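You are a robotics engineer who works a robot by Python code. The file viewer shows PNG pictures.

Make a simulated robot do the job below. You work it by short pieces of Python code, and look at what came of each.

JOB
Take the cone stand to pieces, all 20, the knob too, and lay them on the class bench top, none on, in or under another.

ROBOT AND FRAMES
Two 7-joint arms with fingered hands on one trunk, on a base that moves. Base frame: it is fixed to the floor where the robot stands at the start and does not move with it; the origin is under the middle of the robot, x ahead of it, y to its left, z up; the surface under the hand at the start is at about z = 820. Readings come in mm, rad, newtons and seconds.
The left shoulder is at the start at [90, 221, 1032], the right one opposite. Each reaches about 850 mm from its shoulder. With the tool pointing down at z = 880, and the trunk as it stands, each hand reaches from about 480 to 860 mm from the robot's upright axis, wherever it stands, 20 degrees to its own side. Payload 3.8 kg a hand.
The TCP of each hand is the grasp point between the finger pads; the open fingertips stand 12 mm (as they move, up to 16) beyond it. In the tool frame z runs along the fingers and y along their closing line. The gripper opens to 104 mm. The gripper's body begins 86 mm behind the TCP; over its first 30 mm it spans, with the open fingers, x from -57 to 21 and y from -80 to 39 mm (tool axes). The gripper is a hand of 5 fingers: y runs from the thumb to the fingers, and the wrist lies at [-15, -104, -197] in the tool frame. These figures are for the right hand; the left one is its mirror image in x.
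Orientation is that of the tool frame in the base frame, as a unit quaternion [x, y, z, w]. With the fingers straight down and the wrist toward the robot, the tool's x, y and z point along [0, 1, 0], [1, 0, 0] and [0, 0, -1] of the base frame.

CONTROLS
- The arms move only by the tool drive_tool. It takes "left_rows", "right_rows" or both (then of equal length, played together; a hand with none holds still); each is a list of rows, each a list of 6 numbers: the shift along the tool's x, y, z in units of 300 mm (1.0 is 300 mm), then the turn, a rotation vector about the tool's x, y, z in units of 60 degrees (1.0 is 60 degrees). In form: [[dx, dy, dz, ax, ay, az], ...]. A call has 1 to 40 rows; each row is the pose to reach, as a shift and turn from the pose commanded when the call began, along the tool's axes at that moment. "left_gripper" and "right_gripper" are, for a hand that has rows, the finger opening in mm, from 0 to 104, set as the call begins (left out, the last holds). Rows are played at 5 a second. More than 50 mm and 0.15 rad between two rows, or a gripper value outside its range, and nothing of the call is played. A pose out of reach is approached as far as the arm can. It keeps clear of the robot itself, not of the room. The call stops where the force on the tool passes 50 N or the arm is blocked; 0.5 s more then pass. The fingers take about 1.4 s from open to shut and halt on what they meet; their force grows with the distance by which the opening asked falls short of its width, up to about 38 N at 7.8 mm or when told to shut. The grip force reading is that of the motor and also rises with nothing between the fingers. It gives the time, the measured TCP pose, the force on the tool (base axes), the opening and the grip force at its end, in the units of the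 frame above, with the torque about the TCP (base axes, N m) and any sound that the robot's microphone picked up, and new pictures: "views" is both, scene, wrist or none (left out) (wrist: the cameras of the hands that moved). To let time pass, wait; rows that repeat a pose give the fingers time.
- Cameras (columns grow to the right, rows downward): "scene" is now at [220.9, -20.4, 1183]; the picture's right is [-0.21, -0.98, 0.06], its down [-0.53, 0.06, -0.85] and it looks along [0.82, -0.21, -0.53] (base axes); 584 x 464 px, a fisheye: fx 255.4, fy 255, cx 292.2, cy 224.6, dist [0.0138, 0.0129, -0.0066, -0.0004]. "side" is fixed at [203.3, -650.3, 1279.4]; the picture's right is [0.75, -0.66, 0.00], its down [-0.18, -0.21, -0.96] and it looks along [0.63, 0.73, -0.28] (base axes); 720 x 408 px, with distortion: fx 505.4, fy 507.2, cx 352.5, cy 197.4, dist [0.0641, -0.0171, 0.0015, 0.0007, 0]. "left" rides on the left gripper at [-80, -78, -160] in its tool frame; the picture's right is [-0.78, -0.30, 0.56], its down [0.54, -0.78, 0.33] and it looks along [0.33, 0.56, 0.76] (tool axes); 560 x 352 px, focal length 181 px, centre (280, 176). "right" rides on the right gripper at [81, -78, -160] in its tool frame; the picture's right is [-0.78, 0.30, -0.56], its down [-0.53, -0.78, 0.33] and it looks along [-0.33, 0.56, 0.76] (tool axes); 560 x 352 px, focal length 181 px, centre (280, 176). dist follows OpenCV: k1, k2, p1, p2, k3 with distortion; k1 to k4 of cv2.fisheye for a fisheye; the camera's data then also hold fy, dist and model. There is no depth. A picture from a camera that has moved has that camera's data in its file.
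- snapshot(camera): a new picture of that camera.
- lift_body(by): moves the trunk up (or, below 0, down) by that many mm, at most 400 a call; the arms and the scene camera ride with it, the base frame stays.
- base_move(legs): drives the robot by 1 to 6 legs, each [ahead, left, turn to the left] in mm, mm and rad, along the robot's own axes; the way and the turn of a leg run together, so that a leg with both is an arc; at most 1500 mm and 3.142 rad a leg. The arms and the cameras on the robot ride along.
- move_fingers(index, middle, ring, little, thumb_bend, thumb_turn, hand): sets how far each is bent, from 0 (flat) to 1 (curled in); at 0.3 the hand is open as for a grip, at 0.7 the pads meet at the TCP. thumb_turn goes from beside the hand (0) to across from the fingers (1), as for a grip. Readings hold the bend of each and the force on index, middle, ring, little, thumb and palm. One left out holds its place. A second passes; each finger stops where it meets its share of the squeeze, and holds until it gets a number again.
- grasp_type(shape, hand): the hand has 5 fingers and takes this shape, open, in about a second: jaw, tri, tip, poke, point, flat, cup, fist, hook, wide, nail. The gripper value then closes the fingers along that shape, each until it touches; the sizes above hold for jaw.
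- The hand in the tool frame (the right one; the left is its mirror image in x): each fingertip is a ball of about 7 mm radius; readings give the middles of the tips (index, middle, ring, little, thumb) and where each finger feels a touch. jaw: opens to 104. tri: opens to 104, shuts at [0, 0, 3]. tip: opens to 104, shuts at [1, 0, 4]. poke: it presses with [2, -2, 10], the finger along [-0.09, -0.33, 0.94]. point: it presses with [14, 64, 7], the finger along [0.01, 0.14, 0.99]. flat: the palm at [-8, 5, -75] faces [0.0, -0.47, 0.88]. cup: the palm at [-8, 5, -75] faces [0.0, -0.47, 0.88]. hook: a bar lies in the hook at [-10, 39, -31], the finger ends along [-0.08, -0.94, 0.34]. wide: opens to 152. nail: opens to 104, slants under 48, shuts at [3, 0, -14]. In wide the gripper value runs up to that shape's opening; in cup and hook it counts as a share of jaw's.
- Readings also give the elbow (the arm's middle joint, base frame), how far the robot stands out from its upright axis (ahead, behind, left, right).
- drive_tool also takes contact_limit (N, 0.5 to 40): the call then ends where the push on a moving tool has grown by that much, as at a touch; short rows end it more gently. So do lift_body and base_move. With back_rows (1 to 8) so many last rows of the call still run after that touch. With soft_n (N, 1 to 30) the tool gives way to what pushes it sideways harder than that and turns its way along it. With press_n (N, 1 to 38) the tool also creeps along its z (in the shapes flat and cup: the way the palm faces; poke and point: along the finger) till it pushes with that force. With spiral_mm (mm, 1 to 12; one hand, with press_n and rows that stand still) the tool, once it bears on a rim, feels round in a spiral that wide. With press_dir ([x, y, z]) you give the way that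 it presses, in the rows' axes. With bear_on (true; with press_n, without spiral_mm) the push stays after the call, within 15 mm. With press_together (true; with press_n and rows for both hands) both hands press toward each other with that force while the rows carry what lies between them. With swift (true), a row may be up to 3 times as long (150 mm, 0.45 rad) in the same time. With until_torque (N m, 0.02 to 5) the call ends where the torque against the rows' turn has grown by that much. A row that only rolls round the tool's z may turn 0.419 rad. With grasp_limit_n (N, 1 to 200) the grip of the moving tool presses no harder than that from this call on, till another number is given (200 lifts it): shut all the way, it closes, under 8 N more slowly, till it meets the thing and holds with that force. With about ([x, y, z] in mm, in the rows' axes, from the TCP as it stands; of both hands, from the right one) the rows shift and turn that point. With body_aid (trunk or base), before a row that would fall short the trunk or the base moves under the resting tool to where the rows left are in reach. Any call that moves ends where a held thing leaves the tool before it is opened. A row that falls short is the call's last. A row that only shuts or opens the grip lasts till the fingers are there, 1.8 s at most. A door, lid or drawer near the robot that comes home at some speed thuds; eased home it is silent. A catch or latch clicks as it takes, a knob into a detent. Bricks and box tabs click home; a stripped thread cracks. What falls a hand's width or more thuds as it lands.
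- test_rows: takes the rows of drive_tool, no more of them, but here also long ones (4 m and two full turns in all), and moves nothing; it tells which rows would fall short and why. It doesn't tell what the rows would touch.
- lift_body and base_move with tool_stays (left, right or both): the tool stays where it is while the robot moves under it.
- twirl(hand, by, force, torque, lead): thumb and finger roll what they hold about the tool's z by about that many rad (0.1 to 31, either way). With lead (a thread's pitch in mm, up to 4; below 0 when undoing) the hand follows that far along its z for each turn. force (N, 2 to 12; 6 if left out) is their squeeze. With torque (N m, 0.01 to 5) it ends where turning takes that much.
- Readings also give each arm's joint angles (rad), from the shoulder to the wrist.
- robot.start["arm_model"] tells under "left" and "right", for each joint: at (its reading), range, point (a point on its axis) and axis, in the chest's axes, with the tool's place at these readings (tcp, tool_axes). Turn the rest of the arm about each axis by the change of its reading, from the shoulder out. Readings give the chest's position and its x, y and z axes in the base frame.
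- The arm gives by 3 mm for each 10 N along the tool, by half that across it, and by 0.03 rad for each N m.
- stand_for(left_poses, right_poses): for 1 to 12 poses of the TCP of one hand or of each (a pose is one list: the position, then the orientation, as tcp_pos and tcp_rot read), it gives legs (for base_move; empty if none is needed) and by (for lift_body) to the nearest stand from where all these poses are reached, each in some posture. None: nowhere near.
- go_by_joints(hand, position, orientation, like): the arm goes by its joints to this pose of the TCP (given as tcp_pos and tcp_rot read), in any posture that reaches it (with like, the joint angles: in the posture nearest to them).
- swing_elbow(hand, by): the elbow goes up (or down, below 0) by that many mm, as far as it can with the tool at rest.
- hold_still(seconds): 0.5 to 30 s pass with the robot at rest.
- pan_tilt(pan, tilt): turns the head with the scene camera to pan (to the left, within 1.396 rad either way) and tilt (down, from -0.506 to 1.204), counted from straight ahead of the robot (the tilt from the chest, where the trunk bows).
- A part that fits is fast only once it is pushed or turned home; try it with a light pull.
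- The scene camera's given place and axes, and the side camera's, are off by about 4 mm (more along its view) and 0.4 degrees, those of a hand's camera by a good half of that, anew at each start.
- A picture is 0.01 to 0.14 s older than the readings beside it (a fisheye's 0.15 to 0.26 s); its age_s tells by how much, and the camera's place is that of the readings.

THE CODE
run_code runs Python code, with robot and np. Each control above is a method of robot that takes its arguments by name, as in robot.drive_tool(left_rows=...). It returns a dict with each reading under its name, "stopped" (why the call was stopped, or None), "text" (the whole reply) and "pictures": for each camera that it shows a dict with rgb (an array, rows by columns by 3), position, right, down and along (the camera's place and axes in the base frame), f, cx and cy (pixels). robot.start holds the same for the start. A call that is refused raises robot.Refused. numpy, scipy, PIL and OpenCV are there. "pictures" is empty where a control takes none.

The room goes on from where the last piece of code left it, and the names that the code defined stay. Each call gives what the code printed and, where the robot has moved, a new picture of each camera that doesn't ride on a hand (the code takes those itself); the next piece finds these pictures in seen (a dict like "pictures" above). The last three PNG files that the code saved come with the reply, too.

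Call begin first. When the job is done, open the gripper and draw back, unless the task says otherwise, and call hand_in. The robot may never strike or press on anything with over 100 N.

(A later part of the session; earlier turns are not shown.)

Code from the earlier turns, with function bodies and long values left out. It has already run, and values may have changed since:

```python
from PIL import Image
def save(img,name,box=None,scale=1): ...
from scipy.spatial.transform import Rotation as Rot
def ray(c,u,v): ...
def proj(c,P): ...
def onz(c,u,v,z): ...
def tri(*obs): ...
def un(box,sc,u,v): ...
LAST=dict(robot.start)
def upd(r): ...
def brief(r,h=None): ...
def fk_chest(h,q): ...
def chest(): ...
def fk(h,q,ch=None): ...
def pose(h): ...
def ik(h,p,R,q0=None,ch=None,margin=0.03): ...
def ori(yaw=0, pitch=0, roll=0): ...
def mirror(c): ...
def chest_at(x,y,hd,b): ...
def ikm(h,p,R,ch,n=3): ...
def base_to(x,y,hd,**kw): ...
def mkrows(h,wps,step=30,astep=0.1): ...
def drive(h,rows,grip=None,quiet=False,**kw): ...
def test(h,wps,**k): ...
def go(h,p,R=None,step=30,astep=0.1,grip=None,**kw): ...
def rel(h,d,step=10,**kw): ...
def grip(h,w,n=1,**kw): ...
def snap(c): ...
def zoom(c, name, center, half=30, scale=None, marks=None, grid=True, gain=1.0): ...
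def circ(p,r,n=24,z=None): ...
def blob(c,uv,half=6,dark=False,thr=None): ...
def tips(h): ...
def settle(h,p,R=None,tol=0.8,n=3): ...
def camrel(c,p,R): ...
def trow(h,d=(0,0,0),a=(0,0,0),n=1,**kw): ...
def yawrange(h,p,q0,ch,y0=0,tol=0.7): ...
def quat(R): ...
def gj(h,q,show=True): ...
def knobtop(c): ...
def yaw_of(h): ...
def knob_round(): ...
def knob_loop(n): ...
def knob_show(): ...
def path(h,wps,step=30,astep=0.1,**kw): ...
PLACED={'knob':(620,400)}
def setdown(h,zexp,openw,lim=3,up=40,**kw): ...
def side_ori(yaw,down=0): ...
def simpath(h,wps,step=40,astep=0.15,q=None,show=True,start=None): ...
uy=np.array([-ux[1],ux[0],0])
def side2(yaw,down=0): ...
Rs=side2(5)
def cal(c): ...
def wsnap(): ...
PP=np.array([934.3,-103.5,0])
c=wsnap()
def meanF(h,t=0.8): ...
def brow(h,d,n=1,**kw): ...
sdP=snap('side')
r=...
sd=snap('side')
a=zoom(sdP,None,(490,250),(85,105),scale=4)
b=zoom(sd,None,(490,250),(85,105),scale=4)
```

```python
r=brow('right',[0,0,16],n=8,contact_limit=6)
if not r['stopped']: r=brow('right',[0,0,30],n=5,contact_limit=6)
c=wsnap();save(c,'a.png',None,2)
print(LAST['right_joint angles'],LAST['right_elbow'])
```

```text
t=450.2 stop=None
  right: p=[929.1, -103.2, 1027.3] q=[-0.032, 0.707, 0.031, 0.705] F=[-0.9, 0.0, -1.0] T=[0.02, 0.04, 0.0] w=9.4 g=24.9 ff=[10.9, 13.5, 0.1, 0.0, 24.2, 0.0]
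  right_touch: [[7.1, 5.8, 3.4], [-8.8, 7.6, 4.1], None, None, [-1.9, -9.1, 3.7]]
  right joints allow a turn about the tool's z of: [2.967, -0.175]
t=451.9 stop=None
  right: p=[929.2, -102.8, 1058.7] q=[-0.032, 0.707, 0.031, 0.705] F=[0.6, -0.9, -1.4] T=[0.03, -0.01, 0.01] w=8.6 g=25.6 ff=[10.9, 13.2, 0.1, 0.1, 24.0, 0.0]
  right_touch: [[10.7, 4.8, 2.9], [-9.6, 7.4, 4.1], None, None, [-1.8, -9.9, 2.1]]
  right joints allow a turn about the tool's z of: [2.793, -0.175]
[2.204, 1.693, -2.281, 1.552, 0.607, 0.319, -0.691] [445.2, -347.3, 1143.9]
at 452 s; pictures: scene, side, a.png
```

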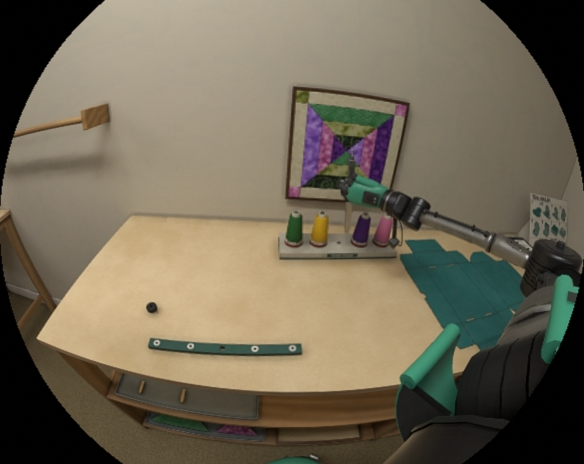

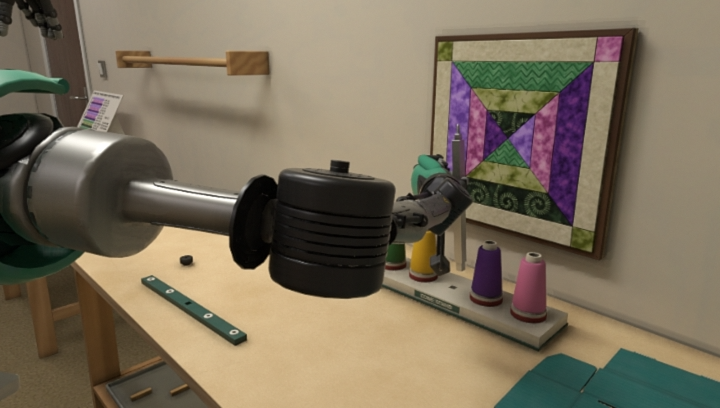

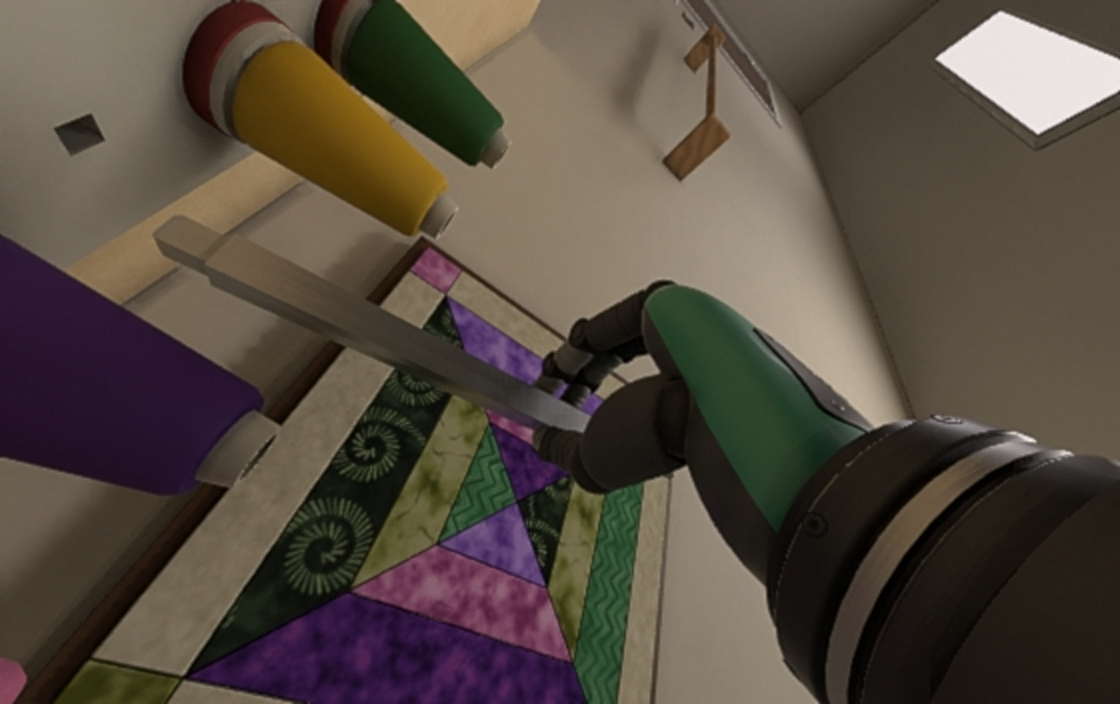

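```python
W=[(np.array([810,-112,1055]),Rs),([720,40,980],ori(5)),([615,160,880],ori(3))]
print(test('right',W,step=30,astep=0.09)['text'])
r=path('right',W[:1],step=15,quiet=True);print(r['right_joint angles'])
r=path('right',W[1:2],step=15,astep=0.07);print(r['right_joint angles'],r['right_elbow'])
c=wsnap();save(c,'a.png',None,2)
```

```text
every row is in reach
right fingertips at the last pose, as now bent (base frame): [[626.0, 173.0, 876.0], [628.0, 155.0, 875.0], [613.0, 137.0, 945.0], [613.0, 125.0, 949.0], [602.0, 160.0, 876.0]]
[2.026, 2.1, -2.086, 2.025, 0.459, 0.199, -0.716]
t=460.5 stop=None
  right: p=[719.1, 40.8, 981.3] q=[0.677, 0.736, -0.003, -0.002] F=[-0.2, 0.0, -1.7] T=[-0.06, 0.0, 0.0] w=8.3 g=24.6 ff=[9.3, 14.2, 0.1, 0.1, 23.3, 0.0]
  right_touch: [[8.8, 6.0, 4.2], [-6.9, 6.2, 3.1], None, None, [1.1, -8.7, 2.7]]
  right joints allow a turn about the tool's z of: [2.094, -3.84]
[2.416, 1.353, -2.267, 2.119, 1.073, -1.309, 1.33] [506.0, -290.7, 1198.2]
at 461 s; pictures: scene, side, a.png
```

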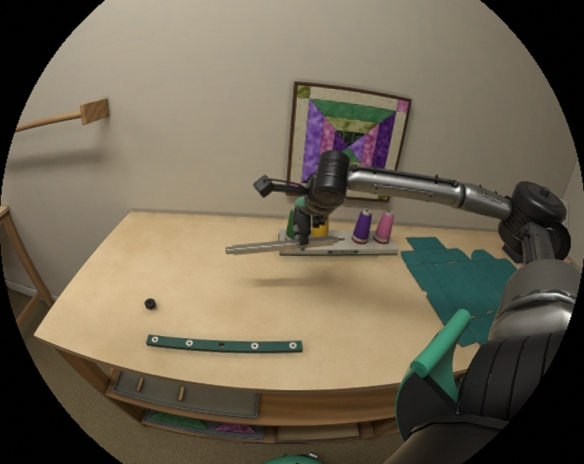

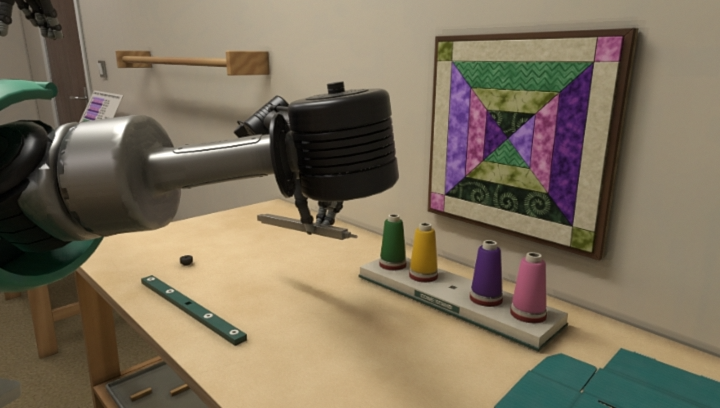

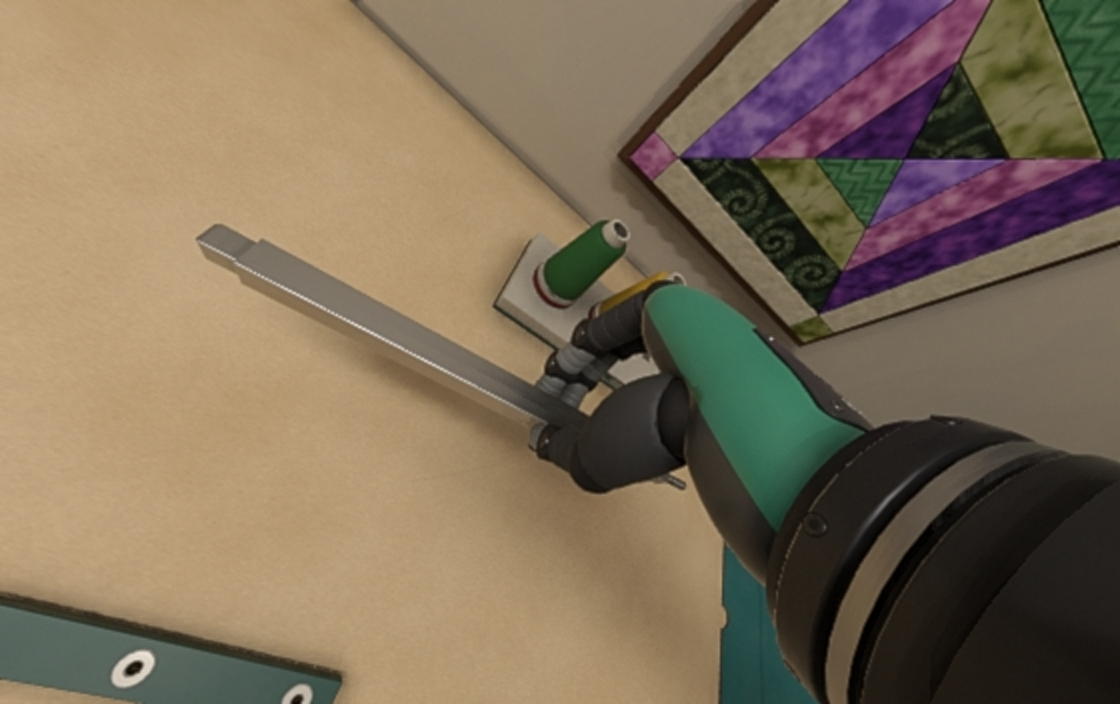

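```python
r=path('right',[([615,160,870],ori(3))],step=15,quiet=True)
r=setdown('right',833,40,lim=5)
assert r['stopped']
c=wsnap();save(c,'a.png',None,2)
sd=snap('side');zoom(sd,'b.png',[615,190,830],(70,50))
```

```text
t=467.3 stop=stopped in row 9 (right hand): the force on the tool changed by as much as was asked; the commanded pose now lies on the row's line, as far along as the tool got
  right: p=[614.9, 159.8, 832.6] q=[0.687, 0.727, 0.003, 0.0] F=[0.3, -0.7, -0.6] T=[0.07, 0.0, -0.02] w=8.1 g=25.0 ff=[10.7, 12.7, 0.0, 0.0, 23.1, 0.0]
  right_touch: [[10.3, 8.0, 3.5], [-6.6, 7.2, 3.5], None, None, [1.7, -8.9, 2.4]]
  right joints allow a turn about the tool's z of: [1.396, -1.222]
  stopped in row 9 (right hand): the force on the tool changed by as much as was asked; the commanded pose now lies on the row's line, as far along as the tool got
b.png origin (159, 241) scale 6
at 467 s; pictures: scene, side, a.png, b.png
```

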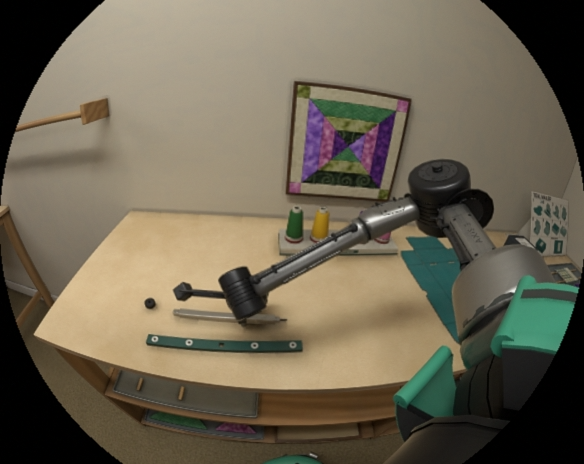

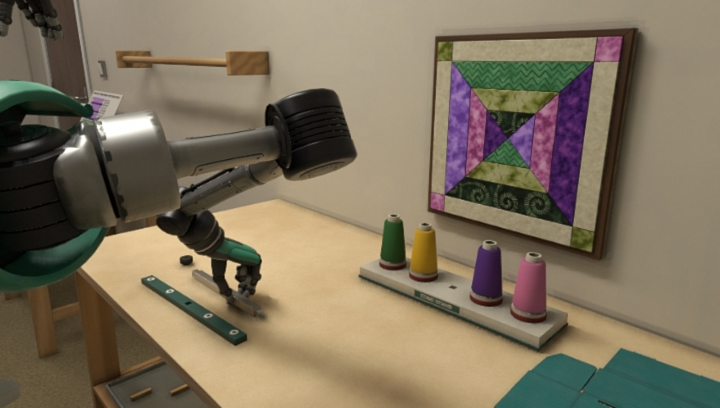

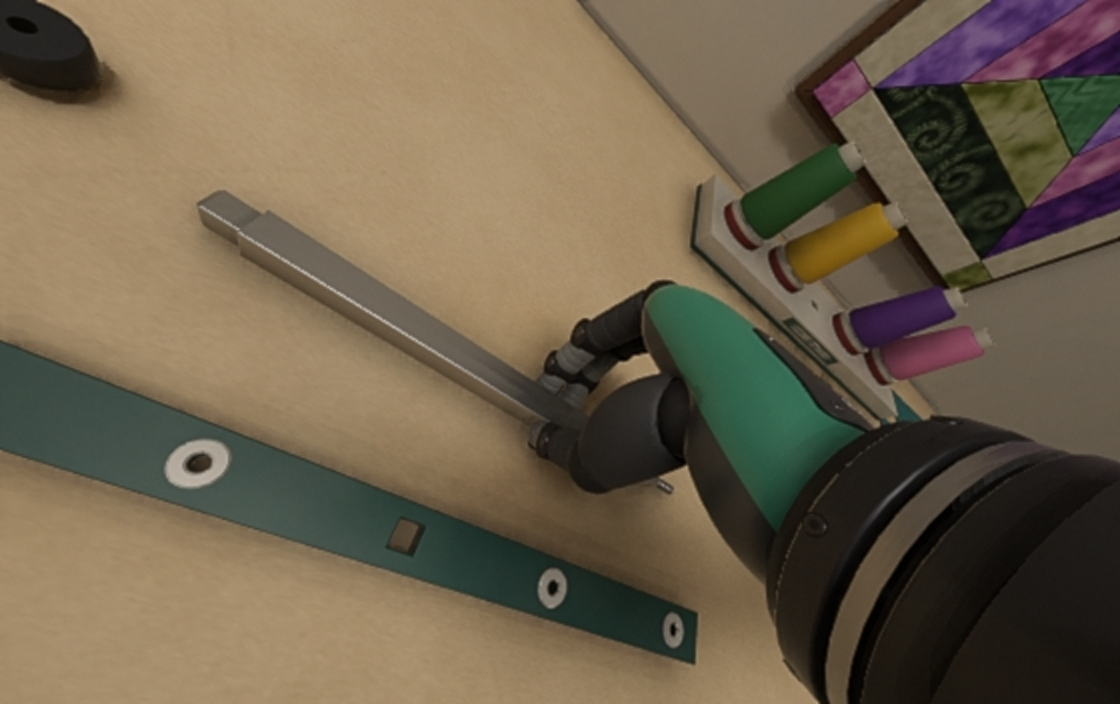

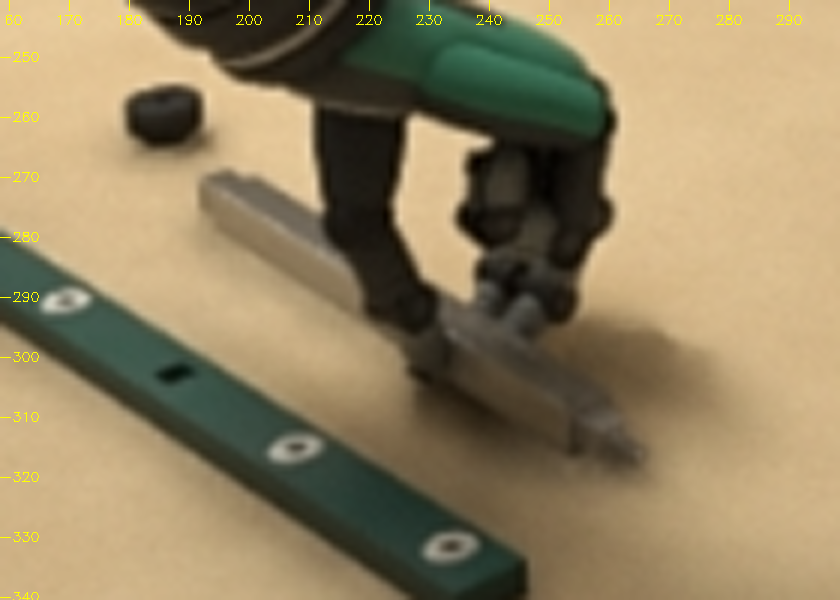

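```python
r=rel('right',[0,0,-0.6],quiet=True)
r=grip('right',40,n=4,quiet=True)
r=rel('right',[0,0,30],step=8,quiet=True)
r=rel('right',[40,0,130],step=30,quiet=True)
PLACED['post']=(615,198)
POS={n:PP+uy*d for n,d in zip(['green','yellow','purple','pink'],[150,70,-70,-150])}
print(POS)
r=path('right',[([800,100,1030],ori(10)),(POS['green']+[0,0,1000],ori(10))],step=30,grip=70)
c=wsnap();save(c,'a.png',None,2)
zoom(c,'b.png',POS['green']+[0,0,930],45,marks=np.vstack([circ(POS['green']+[0,0,956],11),circ(POS['green']+[0,0,852],27)]))
print(LAST['right_joint angles'],LAST['right_elbow'])
```

```text
{'green': array([921.23,  45.93,   0.  ]), 'yellow': array([928.2 , -33.77,   0.  ]), 'purple': array([ 940.4 , -173.23,    0.  ]), 'pink': array([ 947.37, -252.93,    0.  ])}
t=474.9 stop=None
  right: p=[917.5, 44.2, 998.9] q=[0.642, 0.766, -0.001, 0.0] F=[-0.6, 0.1, 0.4] T=[-0.03, 0.01, 0.0] w=70.3 g=0.0 ff=[0.0, 0.0, 0.1, 0.0, 0.0, 0.1]
  right joints allow a turn about the tool's z of: [1.222, -1.047]
b.png origin (206, 169) scale 10
[1.997, 0.981, -1.944, 1.171, 1.368, -1.0, 0.705] [559.4, -188.1, 1206.7]
at 475 s; pictures: scene, side, a.png, b.png
```

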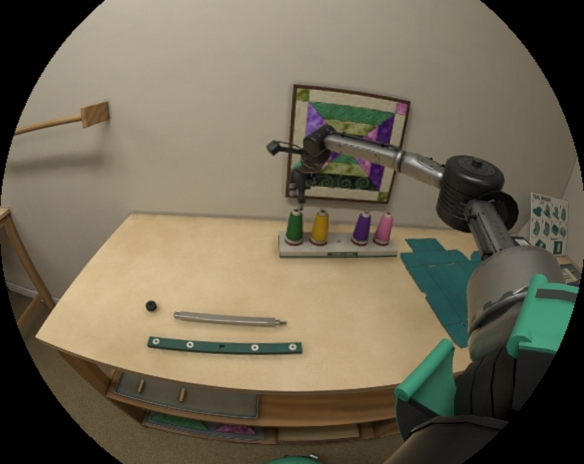

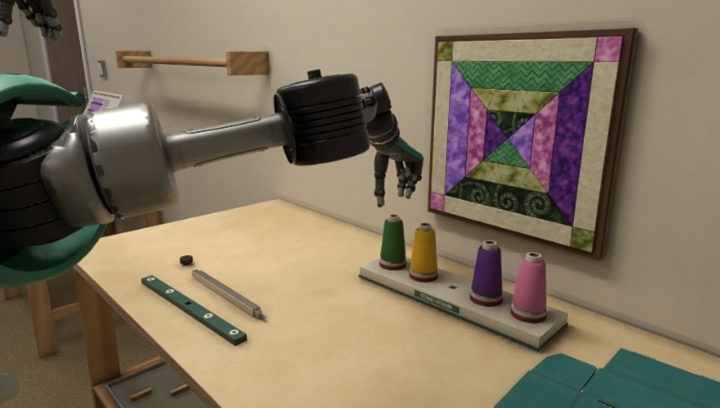

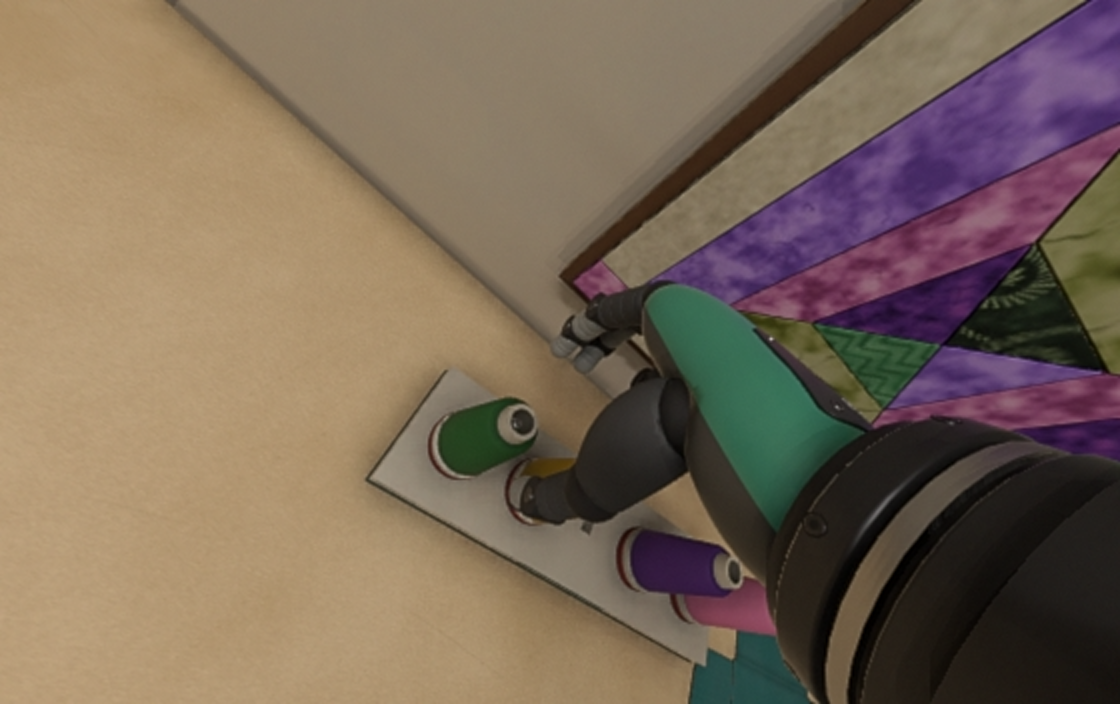

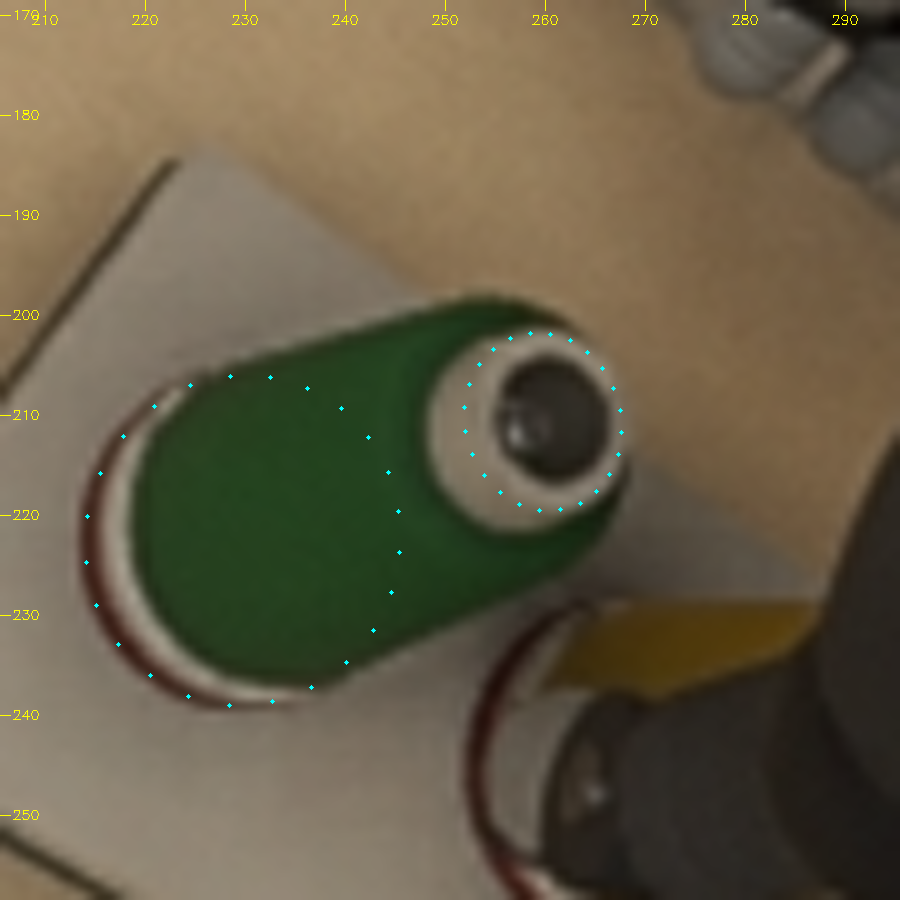

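```python
EST={}
def pose(h):
    p=np.array(LAST[h+'_tcp_pos'],float);R=Rot.from_quat(LAST[h+'_tcp_rot']).as_matrix()
    if h in EST and np.linalg.norm(EST[h][0]-p)<5 and Rot.from_matrix(EST[h][1].T@R).magnitude()<0.03: return EST[h][0].copy(),EST[h][1].copy()
    return p,R
def rawpose(h): return np.array(LAST[h+'_tcp_pos'],float),Rot.from_quat(LAST[h+'_tcp_rot']).as_matrix()
def drive(h,rows,grip=None,quiet=False,**kw):
    a={h+'_rows':rows}
    if grip is not None: a[h+'_gripper']=grip
    p0,R0=pose(h)
    r=upd(robot.drive_tool(**a,**kw))
    p,R=rawpose(h);e=np.array(rows[-1])
    pp=p0+R0@e[:3]*300;Rp=R0@Rot.from_rotvec(e[3:]*np.pi/3).as_matrix()
    if r['stopped'] or 'press_n' in kw or 'soft_n' in kw or np.linalg.norm(pp-p)>5: EST[h]=(p,R)
    elif np.abs(e).max()>0:
        w=0.35;EST[h]=(pp+(p-pp)*w,Rp@Rot.from_rotvec(w*Rot.from_matrix(Rp.T@R).as_rotvec()).as_matrix())
    if not quiet or r['stopped']: brief(r,h)
    return r
def brief(r,h='right'):
    o=f"t={r.get('time_s')} stop={(r.get('stopped') or '')[:70]} p={r[h+'_tcp_pos']} F={r.get(h+'_mean force',r[h+'_contact_force'])} w={r[h+'_width']} g={r[h+'_grasp_force']} ff={r[h+'_finger forces']}"
    if h+'_touch' in r: o+=f"\n    touch={r[h+'_touch']}"
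    known=set(robot.start.keys())
    for k in r:
        if k not in known and not any(x in k for x in ('touch','mean force','joints allow','stopped in')): o+=f"\n    {k}: {r[k]}"
    print(o)
def cone_grab(n,yaw):
    P=POS[n]
    r=go('right',P+[0,0,975],ori(yaw),step=15,grip=70,quiet=True)
    r=go('right',P+[0,0,927],ori(yaw),step=6,contact_limit=4)
    assert not r['stopped']
    r=grip('right',0,n=4,grasp_limit_n=10)
    return r
r=cone_grab('green',10)
r=brow('right',[0,0,12],n=6,contact_limit=5)
F,T=meanF('right',0.6);print(F,T)
sd=snap('side');zoom(sd,'a.png',POS['green']+[0,0,900],50)
c=wsnap();zoom(c,'b.png',POS['green']+[0,0,910],55)
```

```text
t=478.1 stop= p=[921.8, 46.9, 928.9] F=[-0.3, -0.3, -0.4] w=70.3 g=0.1 ff=[0.1, 0.0, 0.1, 0.0, 0.0, 0.0]
t=480.6 stop= p=[921.6, 46.7, 929.0] F=[0.25, 0.02, -0.07] w=34.9 g=6.9 ff=[3.1, 4.2, 0.0, 0.0, 6.6, 0.0]
    touch=[[6.6, 17.7, 4.7], [-6.9, 18.1, 4.6], None, None, [1.2, -23.1, 4.4]]
t=482.4 stop= p=[921.0, 47.0, 940.9] F=[1.0, -0.1, -0.6] w=35.2 g=10.7 ff=[3.9, 4.9, 0.1, 0.1, 9.2, 0.0]
    touch=[[6.6, 18.2, 4.1], [-6.9, 17.8, 5.0], None, None, [-0.3, -22.3, 3.0]]
[-0.09  0.3  -0.83] [ 0.   -0.03 -0.04]
a.png origin (343, 190) scale 9
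b.png origin (209, 158) scale 8
at 483 s; pictures: scene, side, a.png, b.png
```

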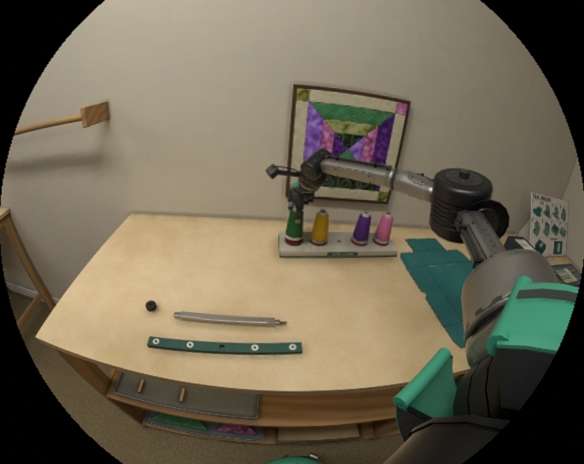

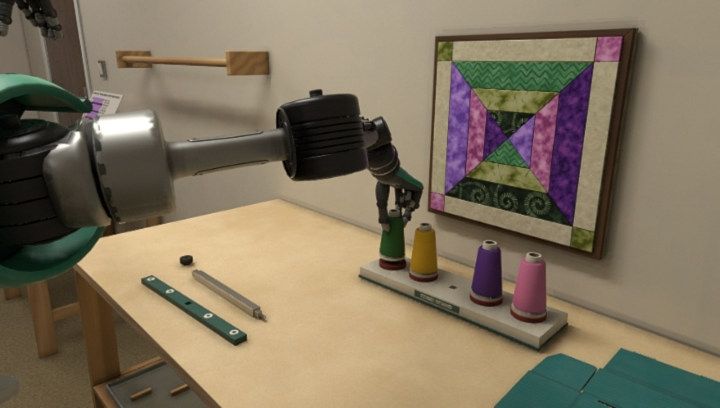

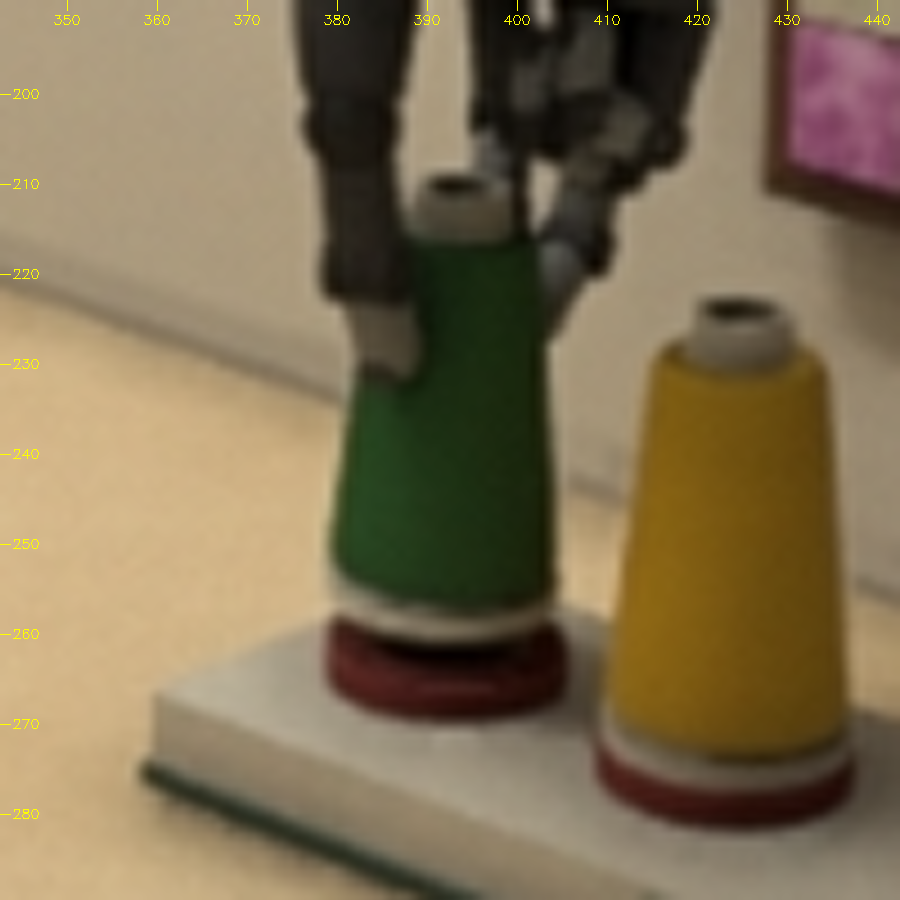

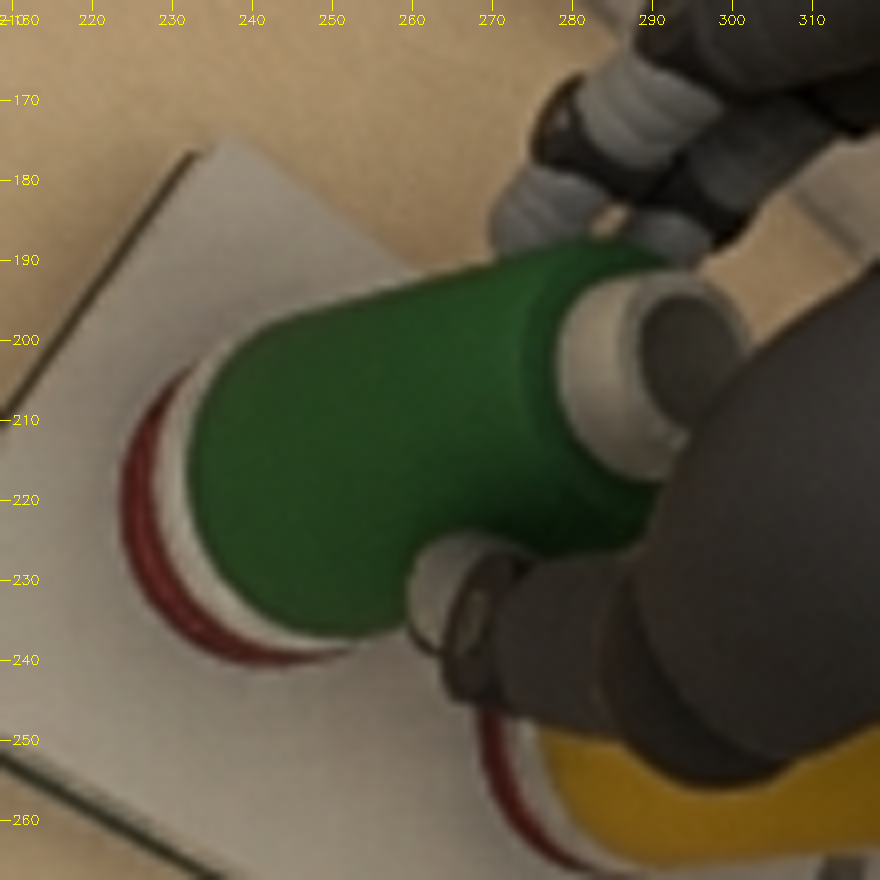

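```python
r=brow('right',[0,0,50],n=10,contact_limit=4)
sd=snap('side');zoom(sd,'a.png',POS['green']+[0,0,900],50)
if not r['stopped']: r=brow('right',[0,0,65],n=13,contact_limit=4)
sd=snap('side');zoom(sd,'b.png',POS['green']+[0,0,920],50,gain=1.2)
c=wsnap();zoom(c,'c.png',POS['green']+[0,0,910],55,gain=1.2)
```

```text
t=485.5 stop= p=[921.6, 45.4, 989.1] F=[0.0, -0.3, 0.1] w=33.8 g=10.1 ff=[4.1, 4.9, 0.0, 0.1, 9.2, 0.0]
    touch=[[6.9, 17.6, 3.6], [-6.6, 18.2, 5.3], None, None, [0.9, -22.8, 4.0]]
a.png origin (343, 190) scale 9
t=488.6 stop= p=[923.8, 47.6, 1054.0] F=[-0.8, 0.4, -1.1] w=33.8 g=9.9 ff=[4.1, 5.0, 0.1, 0.0, 9.2, 0.0]
    touch=[[6.7, 17.6, 3.9], [-7.1, 17.9, 4.4], None, None, [1.1, -22.8, 4.1]]
b.png origin (343, 181) scale 9
c.png origin (174, 170) scale 8
at 489 s; pictures: scene, side, a.png, b.png, c.png
```

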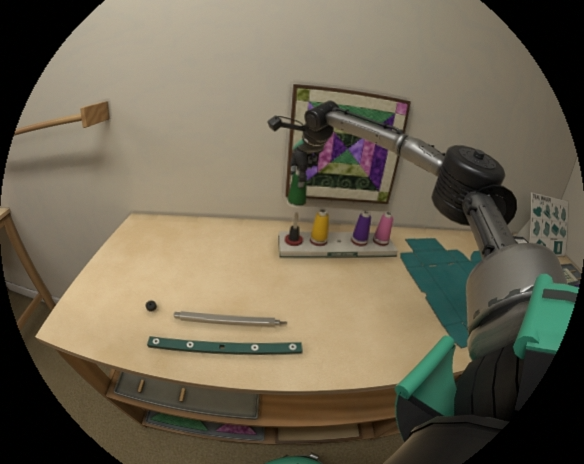

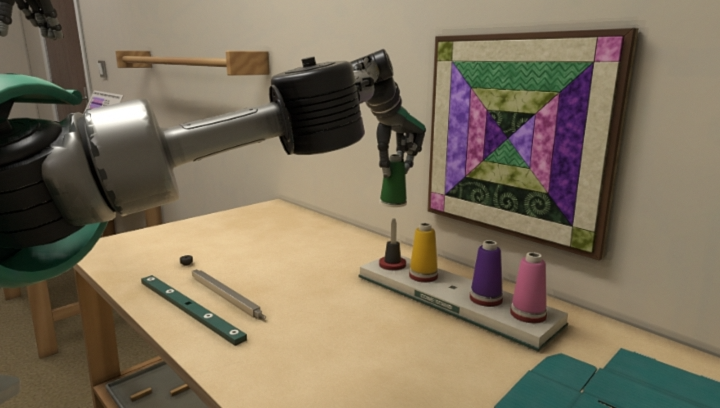

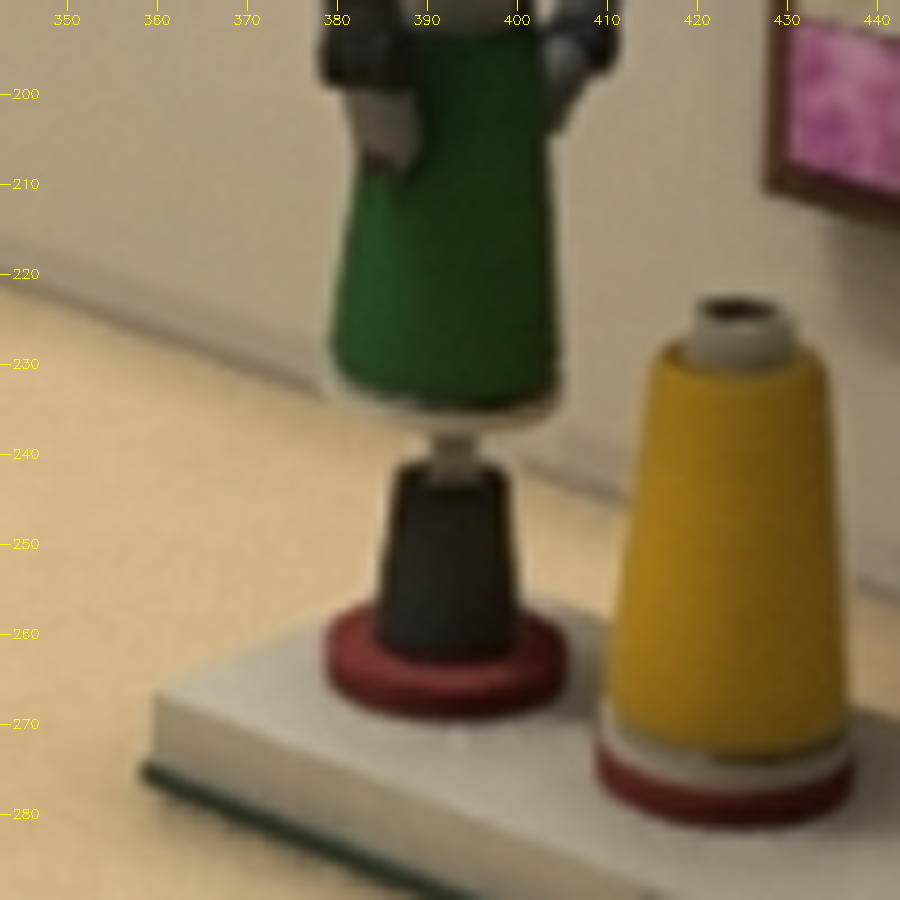

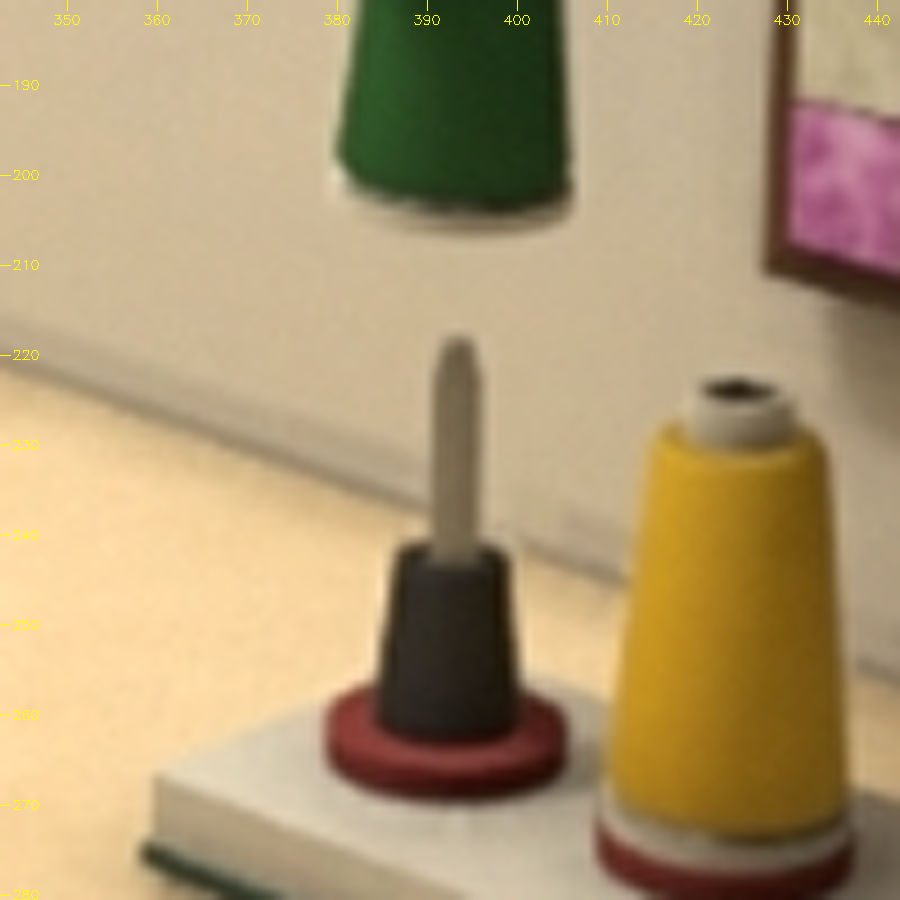

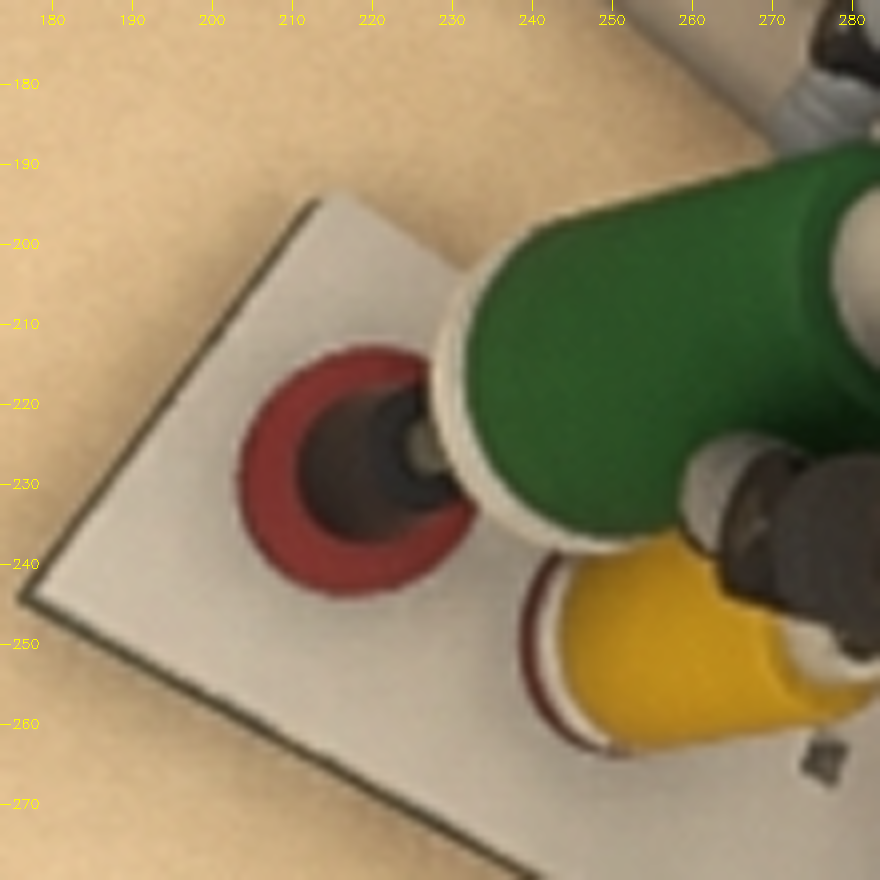

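```python
def radial(x,y): return float(np.degrees(np.arctan2(y+105,x-285)))
def cone_place(n,xy):
    yw=radial(*xy);p=pose('right')[0]
    W=[([p[0]-40,p[1]+20,1054],None),([xy[0],xy[1],1040],ori(yw)),([xy[0],xy[1],920],ori(yw),20)]
    t=test('right',W)['text'];assert t.startswith('every row'),t
    r=path('right',W,step=25,quiet=True);assert not r['stopped']
    print('elbow',r['right_elbow'])
    r=setdown('right',897,60);assert r['stopped']
    rel('right',[0,0,-0.6],quiet=True)
    grip('right',70,n=5,quiet=True)
    r=rel('right',[0,0,50],step=8,quiet=True)
    r=rel('right',[0,0,70],step=25,quiet=True)
    PLACED['cone '+n]=xy
cone_place('green',(765,385))
c=wsnap();save(c,'a.png',None,2)
```

```text
elbow [549.4, 11.9, 1167.8]
Traceback (most recent call last):
  File "code50", line 15, in <module>
    cone_place('green',(765,385))
    ~~~~~~~~~~^^^^^^^^^^^^^^^^^^^
  File "code50", line 9, in cone_place
    r=setdown('right',897,60);assert r['stopped']
                                     ~^^^^^^^^^^^
AssertionError
at 497 s; pictures: scene, side
```

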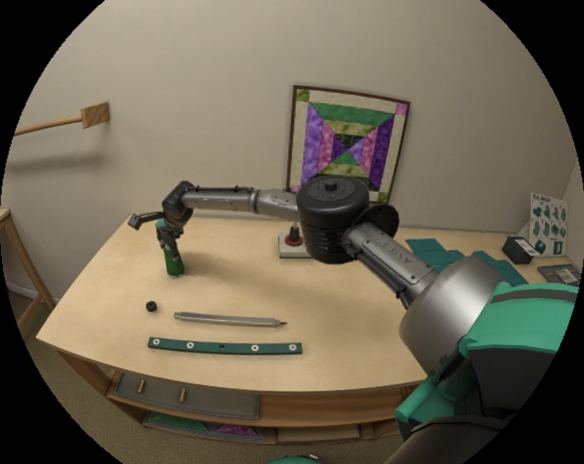

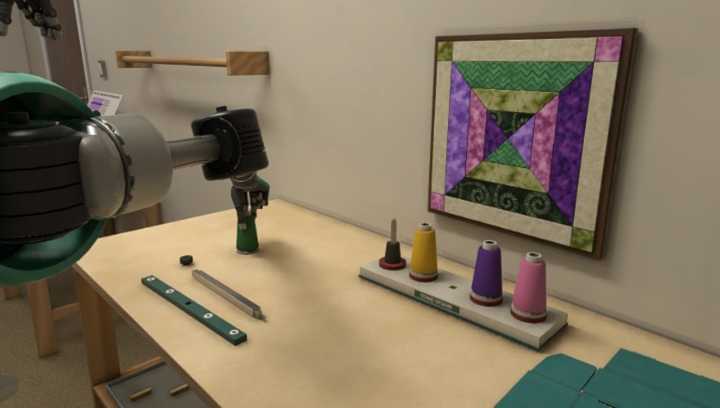

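```python
print(LAST['text'][:0]);brief(LAST)
F,T=meanF('right',0.6);print(F,T,rawpose('right')[0],LAST['right_fingertips'],LAST.get('right_touch'))
sd=snap('side');zoom(sd,'a.png',[765,385,860],35,gain=1.2,marks=circ([765,385,821],26))
c=wsnap();zoom(c,'b.png',(264,213),55,gain=1.2)
```

```text
t=496.5 stop= p=[766.0, 385.5, 891.0] F=[-0.09, 0.3, -0.83] w=34.1 g=9.7 ff=[4.2, 6.1, 0.1, 0.0, 10.4, 0.0]
    touch=[[5.5, 18.9, 3.4], [-6.3, 18.2, 3.9], None, None, [0.1, -23.2, 4.1]]
    fingers rolled: -3.665
    strokes: 4
    heard: pop
[-0.99 -0.01  2.39] [-0.03  0.03 -0.04] [766.  385.5 890.9] [[9.6, 22.8, 3.9], [-9.2, 23.8, 3.9], [-25.6, -4.8, -64.6], [-37.0, -4.5, -70.9], [-0.1, -28.1, 3.0]] [[6.0, 18.9, 3.6], [-7.1, 18.2, 4.3], None, None, [0.1, -23.5, 3.8]]
a.png origin (211, 198) scale 12
b.png origin (209, 158) scale 8
at 497 s; pictures: scene, side, a.png, b.png
```

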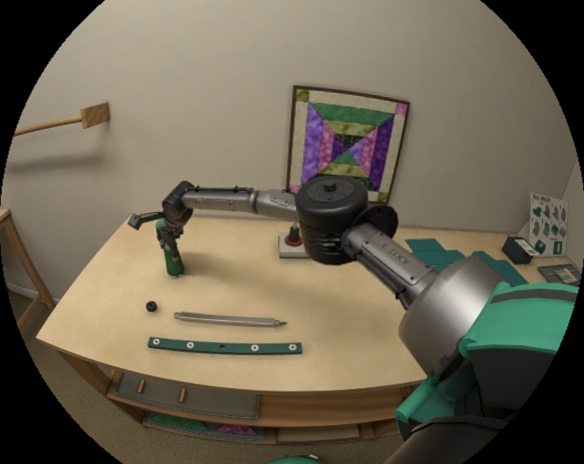

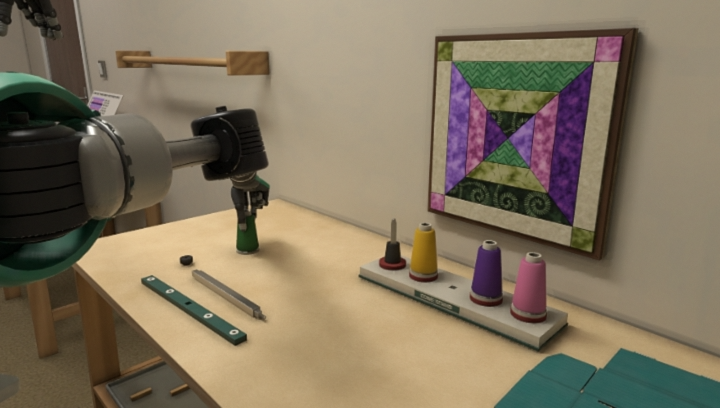

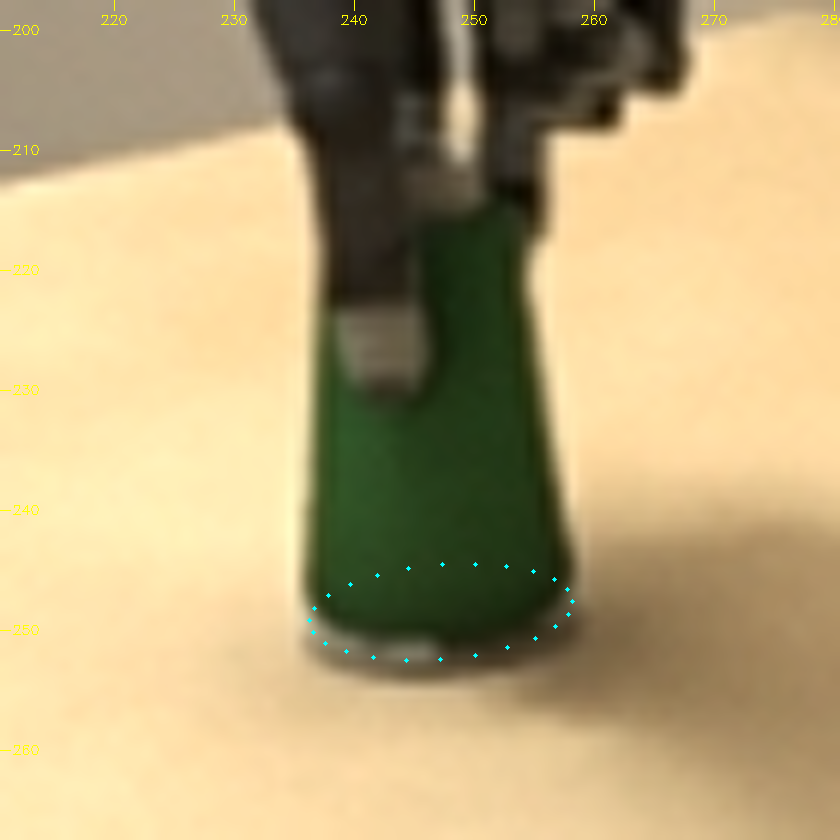

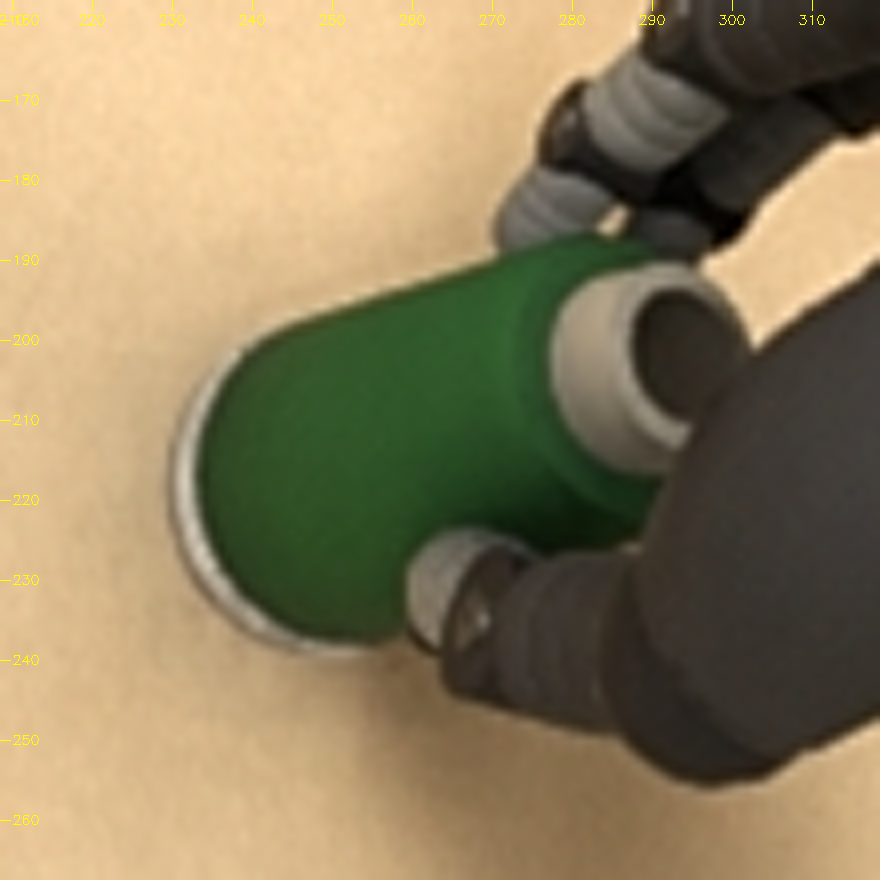

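```python
HEARD=[]
LAST.pop('heard',None)
def upd(r):
    for k,v in r.items():
        if k not in('pictures',): LAST[k]=v
    if r.get('heard'): HEARD.append((r['time_s'],r['heard']));print('HEARD',r['time_s'],r['heard'])
    return r
def cone_release(n,xy):
    grip('right',70,n=5,quiet=True)
    r=rel('right',[0,0,50],step=8,quiet=True)
    r=rel('right',[0,0,70],step=25,quiet=True)
    PLACED['cone '+n]=xy
cone_release('green',(765,385))
def cone_take(n,yaw):
    P=POS[n]
    r=path('right',[(P+[0,0,1010],ori(yaw))],step=35,quiet=True);assert not r['stopped']
    c=wsnap();zoom(c,'a.png',P+[0,0,930],45,marks=circ(P+[0,0,956],11))
    r=cone_grab(n,yaw)
    assert 30<r['right_width']<42
    r=brow('right',[0,0,14],n=6,contact_limit=4);assert not r['stopped']
    r=brow('right',[0,0,112],n=18,contact_limit=4);assert not r['stopped']
    sd=snap('side');zoom(sd,'b.png',P+[0,0,930],55,gain=1.2)
cone_take('yellow',8)
```

```text
a.png origin (200, 172) scale 10
t=508.5 stop= p=[927.8, -33.4, 928.0] F=[0.4, 0.6, 0.3] w=72.2 g=0.1 ff=[0.0, 0.0, 0.1, 0.0, 0.0, 0.1]
t=511.2 stop= p=[927.9, -33.2, 928.3] F=[0.25, -0.1, 0.1] w=35.5 g=7.5 ff=[3.5, 2.8, 0.0, 0.1, 6.1, 0.0]
    touch=[[7.2, 18.9, 4.6], [-7.0, 17.9, 5.3], None, None, [0.8, -24.3, 2.5]]
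t=513.0 stop= p=[929.0, -34.5, 941.5] F=[0.3, -0.1, -0.2] w=34.4 g=10.1 ff=[4.3, 4.3, 0.0, 0.1, 8.3, 0.1]
    touch=[[6.5, 18.1, 4.7], [-6.8, 17.3, 4.5], None, None, [0.9, -24.4, 3.2]]
t=517.9 stop= p=[928.2, -34.7, 1054.6] F=[-1.2, 0.1, -1.0] w=34.4 g=10.2 ff=[4.8, 4.2, 0.0, 0.0, 8.7, 0.1]
    touch=[[7.2, 18.5, 4.7], [-6.7, 18.3, 4.6], None, None, [1.4, -24.3, 4.4]]
b.png origin (370, 181) scale 8
at 518 s; pictures: scene, side, a.png, b.png
```

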